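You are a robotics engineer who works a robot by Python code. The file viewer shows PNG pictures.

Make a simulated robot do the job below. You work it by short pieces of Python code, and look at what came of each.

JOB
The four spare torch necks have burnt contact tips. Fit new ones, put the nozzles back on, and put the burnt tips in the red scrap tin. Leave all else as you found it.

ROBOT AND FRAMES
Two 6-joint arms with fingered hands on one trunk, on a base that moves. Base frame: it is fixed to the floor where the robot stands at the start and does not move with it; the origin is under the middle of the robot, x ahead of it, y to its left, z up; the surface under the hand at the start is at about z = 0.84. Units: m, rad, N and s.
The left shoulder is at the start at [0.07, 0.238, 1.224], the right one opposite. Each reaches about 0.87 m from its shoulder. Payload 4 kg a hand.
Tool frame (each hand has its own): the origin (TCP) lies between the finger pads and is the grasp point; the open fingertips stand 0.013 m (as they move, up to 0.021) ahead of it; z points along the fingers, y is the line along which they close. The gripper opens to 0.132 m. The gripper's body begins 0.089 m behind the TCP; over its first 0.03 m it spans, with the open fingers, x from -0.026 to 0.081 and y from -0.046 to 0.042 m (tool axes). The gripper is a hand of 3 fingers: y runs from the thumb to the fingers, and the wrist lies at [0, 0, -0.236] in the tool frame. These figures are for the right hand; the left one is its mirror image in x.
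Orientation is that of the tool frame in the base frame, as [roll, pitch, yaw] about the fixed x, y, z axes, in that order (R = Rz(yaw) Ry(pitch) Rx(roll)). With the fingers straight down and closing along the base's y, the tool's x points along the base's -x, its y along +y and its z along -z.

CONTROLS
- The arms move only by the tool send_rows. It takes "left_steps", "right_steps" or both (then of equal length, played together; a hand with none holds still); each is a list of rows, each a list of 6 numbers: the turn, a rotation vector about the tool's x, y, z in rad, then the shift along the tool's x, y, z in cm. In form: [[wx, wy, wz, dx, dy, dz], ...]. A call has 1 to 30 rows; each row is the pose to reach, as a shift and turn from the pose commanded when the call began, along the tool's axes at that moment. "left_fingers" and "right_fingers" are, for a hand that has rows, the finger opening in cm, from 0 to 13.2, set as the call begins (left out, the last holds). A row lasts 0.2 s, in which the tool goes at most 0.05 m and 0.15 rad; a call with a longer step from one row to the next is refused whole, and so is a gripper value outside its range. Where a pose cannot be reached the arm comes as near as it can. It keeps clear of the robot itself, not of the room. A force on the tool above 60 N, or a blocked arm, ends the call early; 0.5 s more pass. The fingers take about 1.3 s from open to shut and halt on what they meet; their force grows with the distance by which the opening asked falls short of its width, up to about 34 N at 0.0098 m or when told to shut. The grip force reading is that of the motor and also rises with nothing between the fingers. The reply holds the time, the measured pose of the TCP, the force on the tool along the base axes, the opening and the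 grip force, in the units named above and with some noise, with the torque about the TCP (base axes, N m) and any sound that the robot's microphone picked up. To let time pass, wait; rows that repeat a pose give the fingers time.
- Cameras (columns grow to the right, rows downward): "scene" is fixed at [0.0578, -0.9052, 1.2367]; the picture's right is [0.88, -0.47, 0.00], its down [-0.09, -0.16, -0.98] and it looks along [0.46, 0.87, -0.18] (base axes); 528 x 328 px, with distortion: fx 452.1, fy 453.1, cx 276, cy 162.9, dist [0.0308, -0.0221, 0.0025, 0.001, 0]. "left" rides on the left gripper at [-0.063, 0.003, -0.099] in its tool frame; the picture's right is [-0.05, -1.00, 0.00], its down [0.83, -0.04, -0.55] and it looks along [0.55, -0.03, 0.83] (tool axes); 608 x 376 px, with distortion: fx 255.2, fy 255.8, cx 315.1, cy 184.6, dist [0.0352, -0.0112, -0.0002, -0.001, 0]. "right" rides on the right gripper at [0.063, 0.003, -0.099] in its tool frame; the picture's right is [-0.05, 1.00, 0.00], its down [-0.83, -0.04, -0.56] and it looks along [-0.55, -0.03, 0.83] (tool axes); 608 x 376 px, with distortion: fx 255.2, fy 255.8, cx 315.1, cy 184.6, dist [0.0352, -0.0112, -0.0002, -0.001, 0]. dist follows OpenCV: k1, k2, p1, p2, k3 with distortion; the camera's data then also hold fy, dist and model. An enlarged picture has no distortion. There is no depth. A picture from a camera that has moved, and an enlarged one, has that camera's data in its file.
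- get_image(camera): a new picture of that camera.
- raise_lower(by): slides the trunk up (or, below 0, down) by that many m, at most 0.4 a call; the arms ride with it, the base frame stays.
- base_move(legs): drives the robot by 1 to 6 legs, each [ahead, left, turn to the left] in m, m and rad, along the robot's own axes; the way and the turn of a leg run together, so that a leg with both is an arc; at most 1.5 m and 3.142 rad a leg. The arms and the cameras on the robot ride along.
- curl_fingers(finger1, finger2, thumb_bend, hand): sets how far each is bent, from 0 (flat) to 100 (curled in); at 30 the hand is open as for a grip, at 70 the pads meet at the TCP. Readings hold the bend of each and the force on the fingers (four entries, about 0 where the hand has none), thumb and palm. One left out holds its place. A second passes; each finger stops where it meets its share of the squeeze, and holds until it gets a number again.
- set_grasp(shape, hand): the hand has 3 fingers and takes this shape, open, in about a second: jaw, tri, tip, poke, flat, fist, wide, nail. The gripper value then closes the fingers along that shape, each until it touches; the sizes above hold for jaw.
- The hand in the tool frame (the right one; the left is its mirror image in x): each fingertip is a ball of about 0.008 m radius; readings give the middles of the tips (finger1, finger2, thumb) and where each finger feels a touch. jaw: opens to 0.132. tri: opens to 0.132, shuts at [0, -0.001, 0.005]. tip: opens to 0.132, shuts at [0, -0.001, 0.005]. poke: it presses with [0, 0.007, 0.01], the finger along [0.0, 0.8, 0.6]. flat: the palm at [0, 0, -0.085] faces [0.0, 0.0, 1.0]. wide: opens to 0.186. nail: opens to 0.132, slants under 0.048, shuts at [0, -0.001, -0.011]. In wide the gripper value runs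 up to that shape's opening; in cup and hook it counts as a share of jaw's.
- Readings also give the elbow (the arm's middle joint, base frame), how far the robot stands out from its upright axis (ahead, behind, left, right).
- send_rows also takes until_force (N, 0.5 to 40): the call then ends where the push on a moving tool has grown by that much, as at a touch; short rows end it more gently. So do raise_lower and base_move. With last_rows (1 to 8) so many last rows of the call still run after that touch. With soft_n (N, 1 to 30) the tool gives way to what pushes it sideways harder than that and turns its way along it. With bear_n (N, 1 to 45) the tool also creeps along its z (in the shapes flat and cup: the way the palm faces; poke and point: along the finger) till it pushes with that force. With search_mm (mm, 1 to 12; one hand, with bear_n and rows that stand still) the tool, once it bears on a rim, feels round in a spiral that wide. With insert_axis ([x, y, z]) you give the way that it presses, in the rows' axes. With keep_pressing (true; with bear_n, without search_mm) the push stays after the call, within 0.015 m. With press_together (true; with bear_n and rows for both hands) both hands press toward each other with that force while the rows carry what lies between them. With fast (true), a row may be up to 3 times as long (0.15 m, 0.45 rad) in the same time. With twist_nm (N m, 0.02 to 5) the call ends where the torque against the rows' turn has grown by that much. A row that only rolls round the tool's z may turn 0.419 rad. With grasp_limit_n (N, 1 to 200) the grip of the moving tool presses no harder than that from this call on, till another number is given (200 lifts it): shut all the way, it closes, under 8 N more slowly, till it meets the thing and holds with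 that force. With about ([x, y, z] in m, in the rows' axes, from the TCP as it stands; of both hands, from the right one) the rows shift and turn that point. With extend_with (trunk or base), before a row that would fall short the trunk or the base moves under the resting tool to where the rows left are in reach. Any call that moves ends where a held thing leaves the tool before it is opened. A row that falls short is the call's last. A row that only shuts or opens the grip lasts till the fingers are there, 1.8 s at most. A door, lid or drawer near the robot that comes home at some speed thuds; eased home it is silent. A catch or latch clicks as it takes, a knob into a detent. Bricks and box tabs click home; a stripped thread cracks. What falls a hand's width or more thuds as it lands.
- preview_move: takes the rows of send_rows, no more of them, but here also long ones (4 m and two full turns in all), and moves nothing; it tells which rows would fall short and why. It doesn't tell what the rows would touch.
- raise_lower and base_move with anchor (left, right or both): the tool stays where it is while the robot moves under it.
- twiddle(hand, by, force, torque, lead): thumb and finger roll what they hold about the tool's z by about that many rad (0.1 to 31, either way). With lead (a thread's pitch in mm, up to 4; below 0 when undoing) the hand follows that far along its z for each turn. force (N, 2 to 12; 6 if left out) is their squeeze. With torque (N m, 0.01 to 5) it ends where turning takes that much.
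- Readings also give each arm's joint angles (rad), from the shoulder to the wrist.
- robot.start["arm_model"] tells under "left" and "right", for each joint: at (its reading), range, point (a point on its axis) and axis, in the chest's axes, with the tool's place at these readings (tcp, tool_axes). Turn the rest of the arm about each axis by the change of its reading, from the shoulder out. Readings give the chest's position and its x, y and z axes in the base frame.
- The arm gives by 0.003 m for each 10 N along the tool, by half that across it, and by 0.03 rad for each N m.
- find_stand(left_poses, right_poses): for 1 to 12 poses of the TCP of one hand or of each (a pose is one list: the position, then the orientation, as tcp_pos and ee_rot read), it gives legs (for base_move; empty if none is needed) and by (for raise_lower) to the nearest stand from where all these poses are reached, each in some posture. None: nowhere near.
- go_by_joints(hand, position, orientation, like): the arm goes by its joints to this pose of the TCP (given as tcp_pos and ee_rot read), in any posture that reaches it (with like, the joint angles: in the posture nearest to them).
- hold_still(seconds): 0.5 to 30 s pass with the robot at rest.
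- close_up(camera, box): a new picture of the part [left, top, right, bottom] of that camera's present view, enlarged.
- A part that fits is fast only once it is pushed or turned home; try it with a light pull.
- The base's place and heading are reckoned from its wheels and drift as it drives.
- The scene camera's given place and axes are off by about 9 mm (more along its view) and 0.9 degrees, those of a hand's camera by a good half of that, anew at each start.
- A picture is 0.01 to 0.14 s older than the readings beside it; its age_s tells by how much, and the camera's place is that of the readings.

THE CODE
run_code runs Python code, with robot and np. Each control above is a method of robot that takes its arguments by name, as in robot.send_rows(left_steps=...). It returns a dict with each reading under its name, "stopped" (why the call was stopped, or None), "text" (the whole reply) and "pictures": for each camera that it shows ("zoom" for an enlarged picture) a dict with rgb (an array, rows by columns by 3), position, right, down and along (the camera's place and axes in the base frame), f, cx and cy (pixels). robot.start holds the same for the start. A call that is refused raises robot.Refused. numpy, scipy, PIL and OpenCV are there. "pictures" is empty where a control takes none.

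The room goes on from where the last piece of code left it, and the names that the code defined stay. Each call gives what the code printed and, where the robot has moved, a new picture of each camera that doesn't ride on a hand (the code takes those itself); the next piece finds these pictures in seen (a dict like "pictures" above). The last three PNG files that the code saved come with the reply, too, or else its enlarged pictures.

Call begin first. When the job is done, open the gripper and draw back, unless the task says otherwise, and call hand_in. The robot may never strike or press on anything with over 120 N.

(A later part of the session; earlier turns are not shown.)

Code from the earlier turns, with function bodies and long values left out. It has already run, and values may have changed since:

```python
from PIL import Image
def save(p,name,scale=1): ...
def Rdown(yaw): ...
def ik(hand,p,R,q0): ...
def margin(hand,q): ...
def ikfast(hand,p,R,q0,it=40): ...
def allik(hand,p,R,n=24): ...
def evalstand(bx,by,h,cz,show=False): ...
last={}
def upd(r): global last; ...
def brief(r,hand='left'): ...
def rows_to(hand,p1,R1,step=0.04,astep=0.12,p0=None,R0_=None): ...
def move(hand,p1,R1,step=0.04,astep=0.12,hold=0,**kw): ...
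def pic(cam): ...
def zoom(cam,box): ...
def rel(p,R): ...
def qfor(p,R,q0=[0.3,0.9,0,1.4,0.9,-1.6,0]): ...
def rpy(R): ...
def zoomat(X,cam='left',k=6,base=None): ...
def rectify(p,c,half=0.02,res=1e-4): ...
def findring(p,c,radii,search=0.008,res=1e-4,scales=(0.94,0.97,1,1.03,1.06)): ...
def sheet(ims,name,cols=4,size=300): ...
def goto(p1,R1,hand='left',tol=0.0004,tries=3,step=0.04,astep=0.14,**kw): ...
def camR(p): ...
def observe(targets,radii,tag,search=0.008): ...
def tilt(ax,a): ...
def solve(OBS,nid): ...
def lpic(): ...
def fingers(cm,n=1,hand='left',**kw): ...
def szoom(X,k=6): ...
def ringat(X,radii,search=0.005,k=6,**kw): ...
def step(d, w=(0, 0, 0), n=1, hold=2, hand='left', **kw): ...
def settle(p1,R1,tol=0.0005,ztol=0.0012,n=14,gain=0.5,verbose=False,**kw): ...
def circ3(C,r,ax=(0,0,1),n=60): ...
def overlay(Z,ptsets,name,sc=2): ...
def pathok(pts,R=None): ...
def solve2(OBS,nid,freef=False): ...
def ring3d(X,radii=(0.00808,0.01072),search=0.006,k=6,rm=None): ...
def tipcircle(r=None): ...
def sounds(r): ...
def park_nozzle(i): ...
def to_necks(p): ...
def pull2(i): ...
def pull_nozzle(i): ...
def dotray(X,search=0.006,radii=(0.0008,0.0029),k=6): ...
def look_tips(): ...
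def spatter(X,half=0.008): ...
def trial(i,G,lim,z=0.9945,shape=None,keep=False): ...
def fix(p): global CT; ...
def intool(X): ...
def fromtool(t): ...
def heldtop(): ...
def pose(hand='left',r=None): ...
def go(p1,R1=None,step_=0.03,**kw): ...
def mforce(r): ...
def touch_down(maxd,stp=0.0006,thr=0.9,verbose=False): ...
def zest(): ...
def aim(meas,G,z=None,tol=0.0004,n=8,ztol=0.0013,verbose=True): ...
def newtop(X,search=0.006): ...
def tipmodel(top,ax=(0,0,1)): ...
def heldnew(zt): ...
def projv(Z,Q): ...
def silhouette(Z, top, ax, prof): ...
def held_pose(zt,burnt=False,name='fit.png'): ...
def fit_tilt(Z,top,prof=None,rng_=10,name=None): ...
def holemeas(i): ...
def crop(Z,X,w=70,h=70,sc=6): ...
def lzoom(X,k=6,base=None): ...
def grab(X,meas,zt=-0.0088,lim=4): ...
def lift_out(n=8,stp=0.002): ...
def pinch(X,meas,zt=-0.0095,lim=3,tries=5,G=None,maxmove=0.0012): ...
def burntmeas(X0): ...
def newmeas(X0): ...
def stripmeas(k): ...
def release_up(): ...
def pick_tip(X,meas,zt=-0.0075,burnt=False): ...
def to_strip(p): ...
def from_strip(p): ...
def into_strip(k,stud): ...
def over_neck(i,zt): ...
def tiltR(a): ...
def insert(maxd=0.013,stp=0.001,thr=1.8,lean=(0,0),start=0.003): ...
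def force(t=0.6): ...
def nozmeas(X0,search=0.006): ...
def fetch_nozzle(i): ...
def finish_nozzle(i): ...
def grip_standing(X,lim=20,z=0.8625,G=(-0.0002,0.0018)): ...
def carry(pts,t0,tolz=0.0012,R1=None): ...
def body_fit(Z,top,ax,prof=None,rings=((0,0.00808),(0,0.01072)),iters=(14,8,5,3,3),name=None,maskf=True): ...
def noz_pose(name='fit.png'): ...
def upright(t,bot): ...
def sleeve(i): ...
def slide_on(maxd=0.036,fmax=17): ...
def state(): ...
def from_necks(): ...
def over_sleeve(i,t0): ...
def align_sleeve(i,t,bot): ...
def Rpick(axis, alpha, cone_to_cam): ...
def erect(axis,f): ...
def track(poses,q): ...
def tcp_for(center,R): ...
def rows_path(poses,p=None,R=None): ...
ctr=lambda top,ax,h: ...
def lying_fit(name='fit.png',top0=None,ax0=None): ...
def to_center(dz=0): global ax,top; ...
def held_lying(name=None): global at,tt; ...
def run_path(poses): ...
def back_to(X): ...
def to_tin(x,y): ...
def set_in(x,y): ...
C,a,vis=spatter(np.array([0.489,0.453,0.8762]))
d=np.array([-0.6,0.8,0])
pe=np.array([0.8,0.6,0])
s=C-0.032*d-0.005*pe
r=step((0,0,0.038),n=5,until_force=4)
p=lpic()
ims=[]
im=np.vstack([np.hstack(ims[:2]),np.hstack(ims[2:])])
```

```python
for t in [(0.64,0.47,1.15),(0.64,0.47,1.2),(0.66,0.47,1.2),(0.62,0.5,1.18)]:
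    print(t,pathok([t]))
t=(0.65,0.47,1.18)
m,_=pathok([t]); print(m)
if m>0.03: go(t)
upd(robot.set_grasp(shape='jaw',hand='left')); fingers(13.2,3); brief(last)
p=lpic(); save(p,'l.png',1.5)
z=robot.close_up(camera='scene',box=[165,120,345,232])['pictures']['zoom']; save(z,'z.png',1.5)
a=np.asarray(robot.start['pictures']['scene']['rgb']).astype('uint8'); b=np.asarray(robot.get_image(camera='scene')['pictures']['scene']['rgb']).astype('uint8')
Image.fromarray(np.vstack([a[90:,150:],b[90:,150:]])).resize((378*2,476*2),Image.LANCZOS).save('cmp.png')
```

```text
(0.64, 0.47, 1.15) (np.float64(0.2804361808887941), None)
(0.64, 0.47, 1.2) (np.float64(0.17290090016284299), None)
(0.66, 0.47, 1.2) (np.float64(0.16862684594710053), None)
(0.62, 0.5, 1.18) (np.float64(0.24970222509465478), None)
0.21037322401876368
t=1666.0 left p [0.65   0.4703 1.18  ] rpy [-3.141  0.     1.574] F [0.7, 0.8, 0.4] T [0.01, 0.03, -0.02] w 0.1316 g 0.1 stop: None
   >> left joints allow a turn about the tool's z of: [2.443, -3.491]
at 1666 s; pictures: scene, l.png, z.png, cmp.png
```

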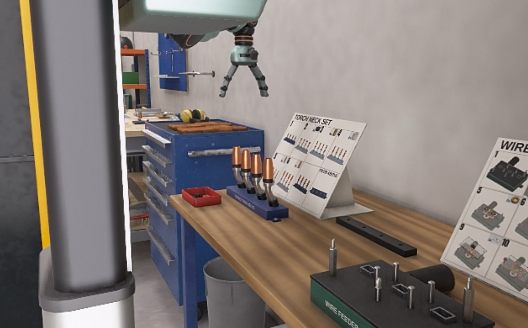

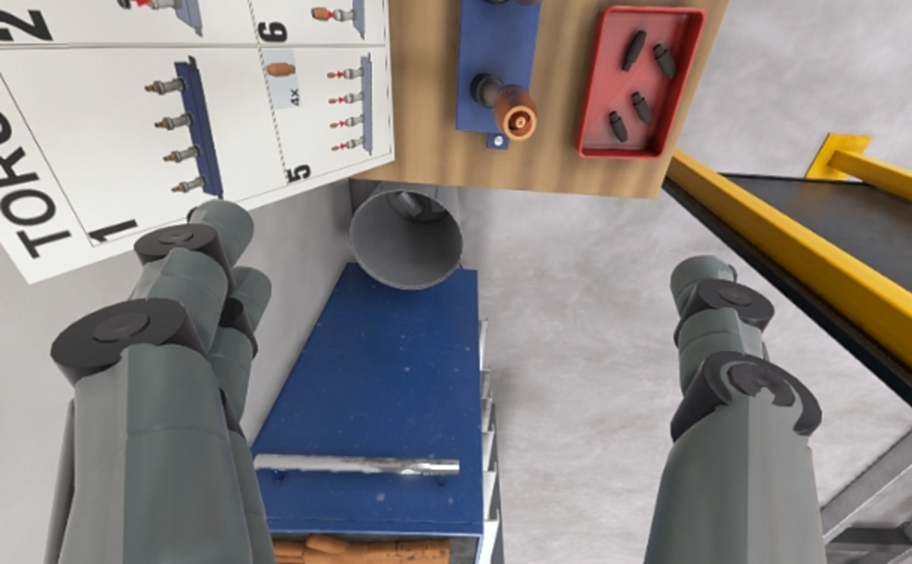

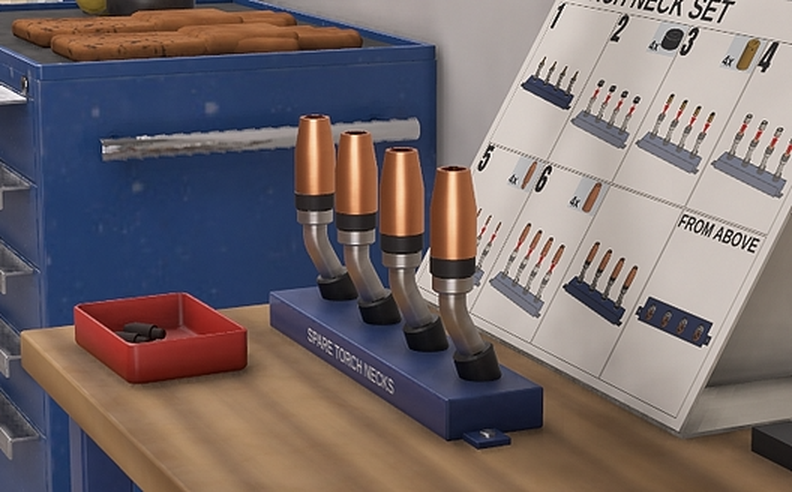

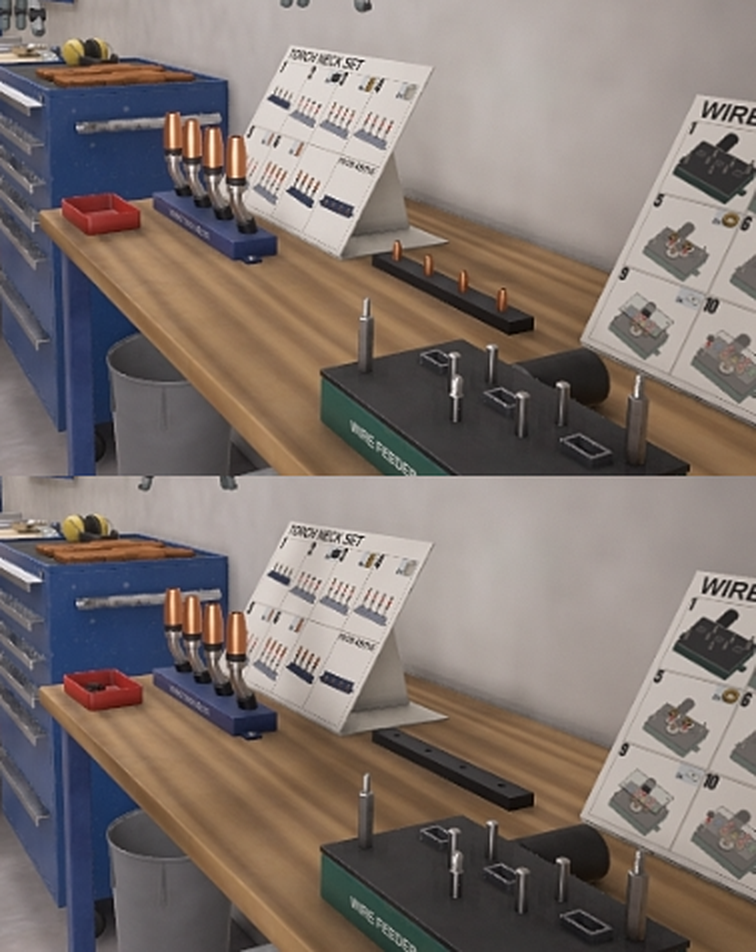

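Request:
hand_in()

```text
Handed in.
```

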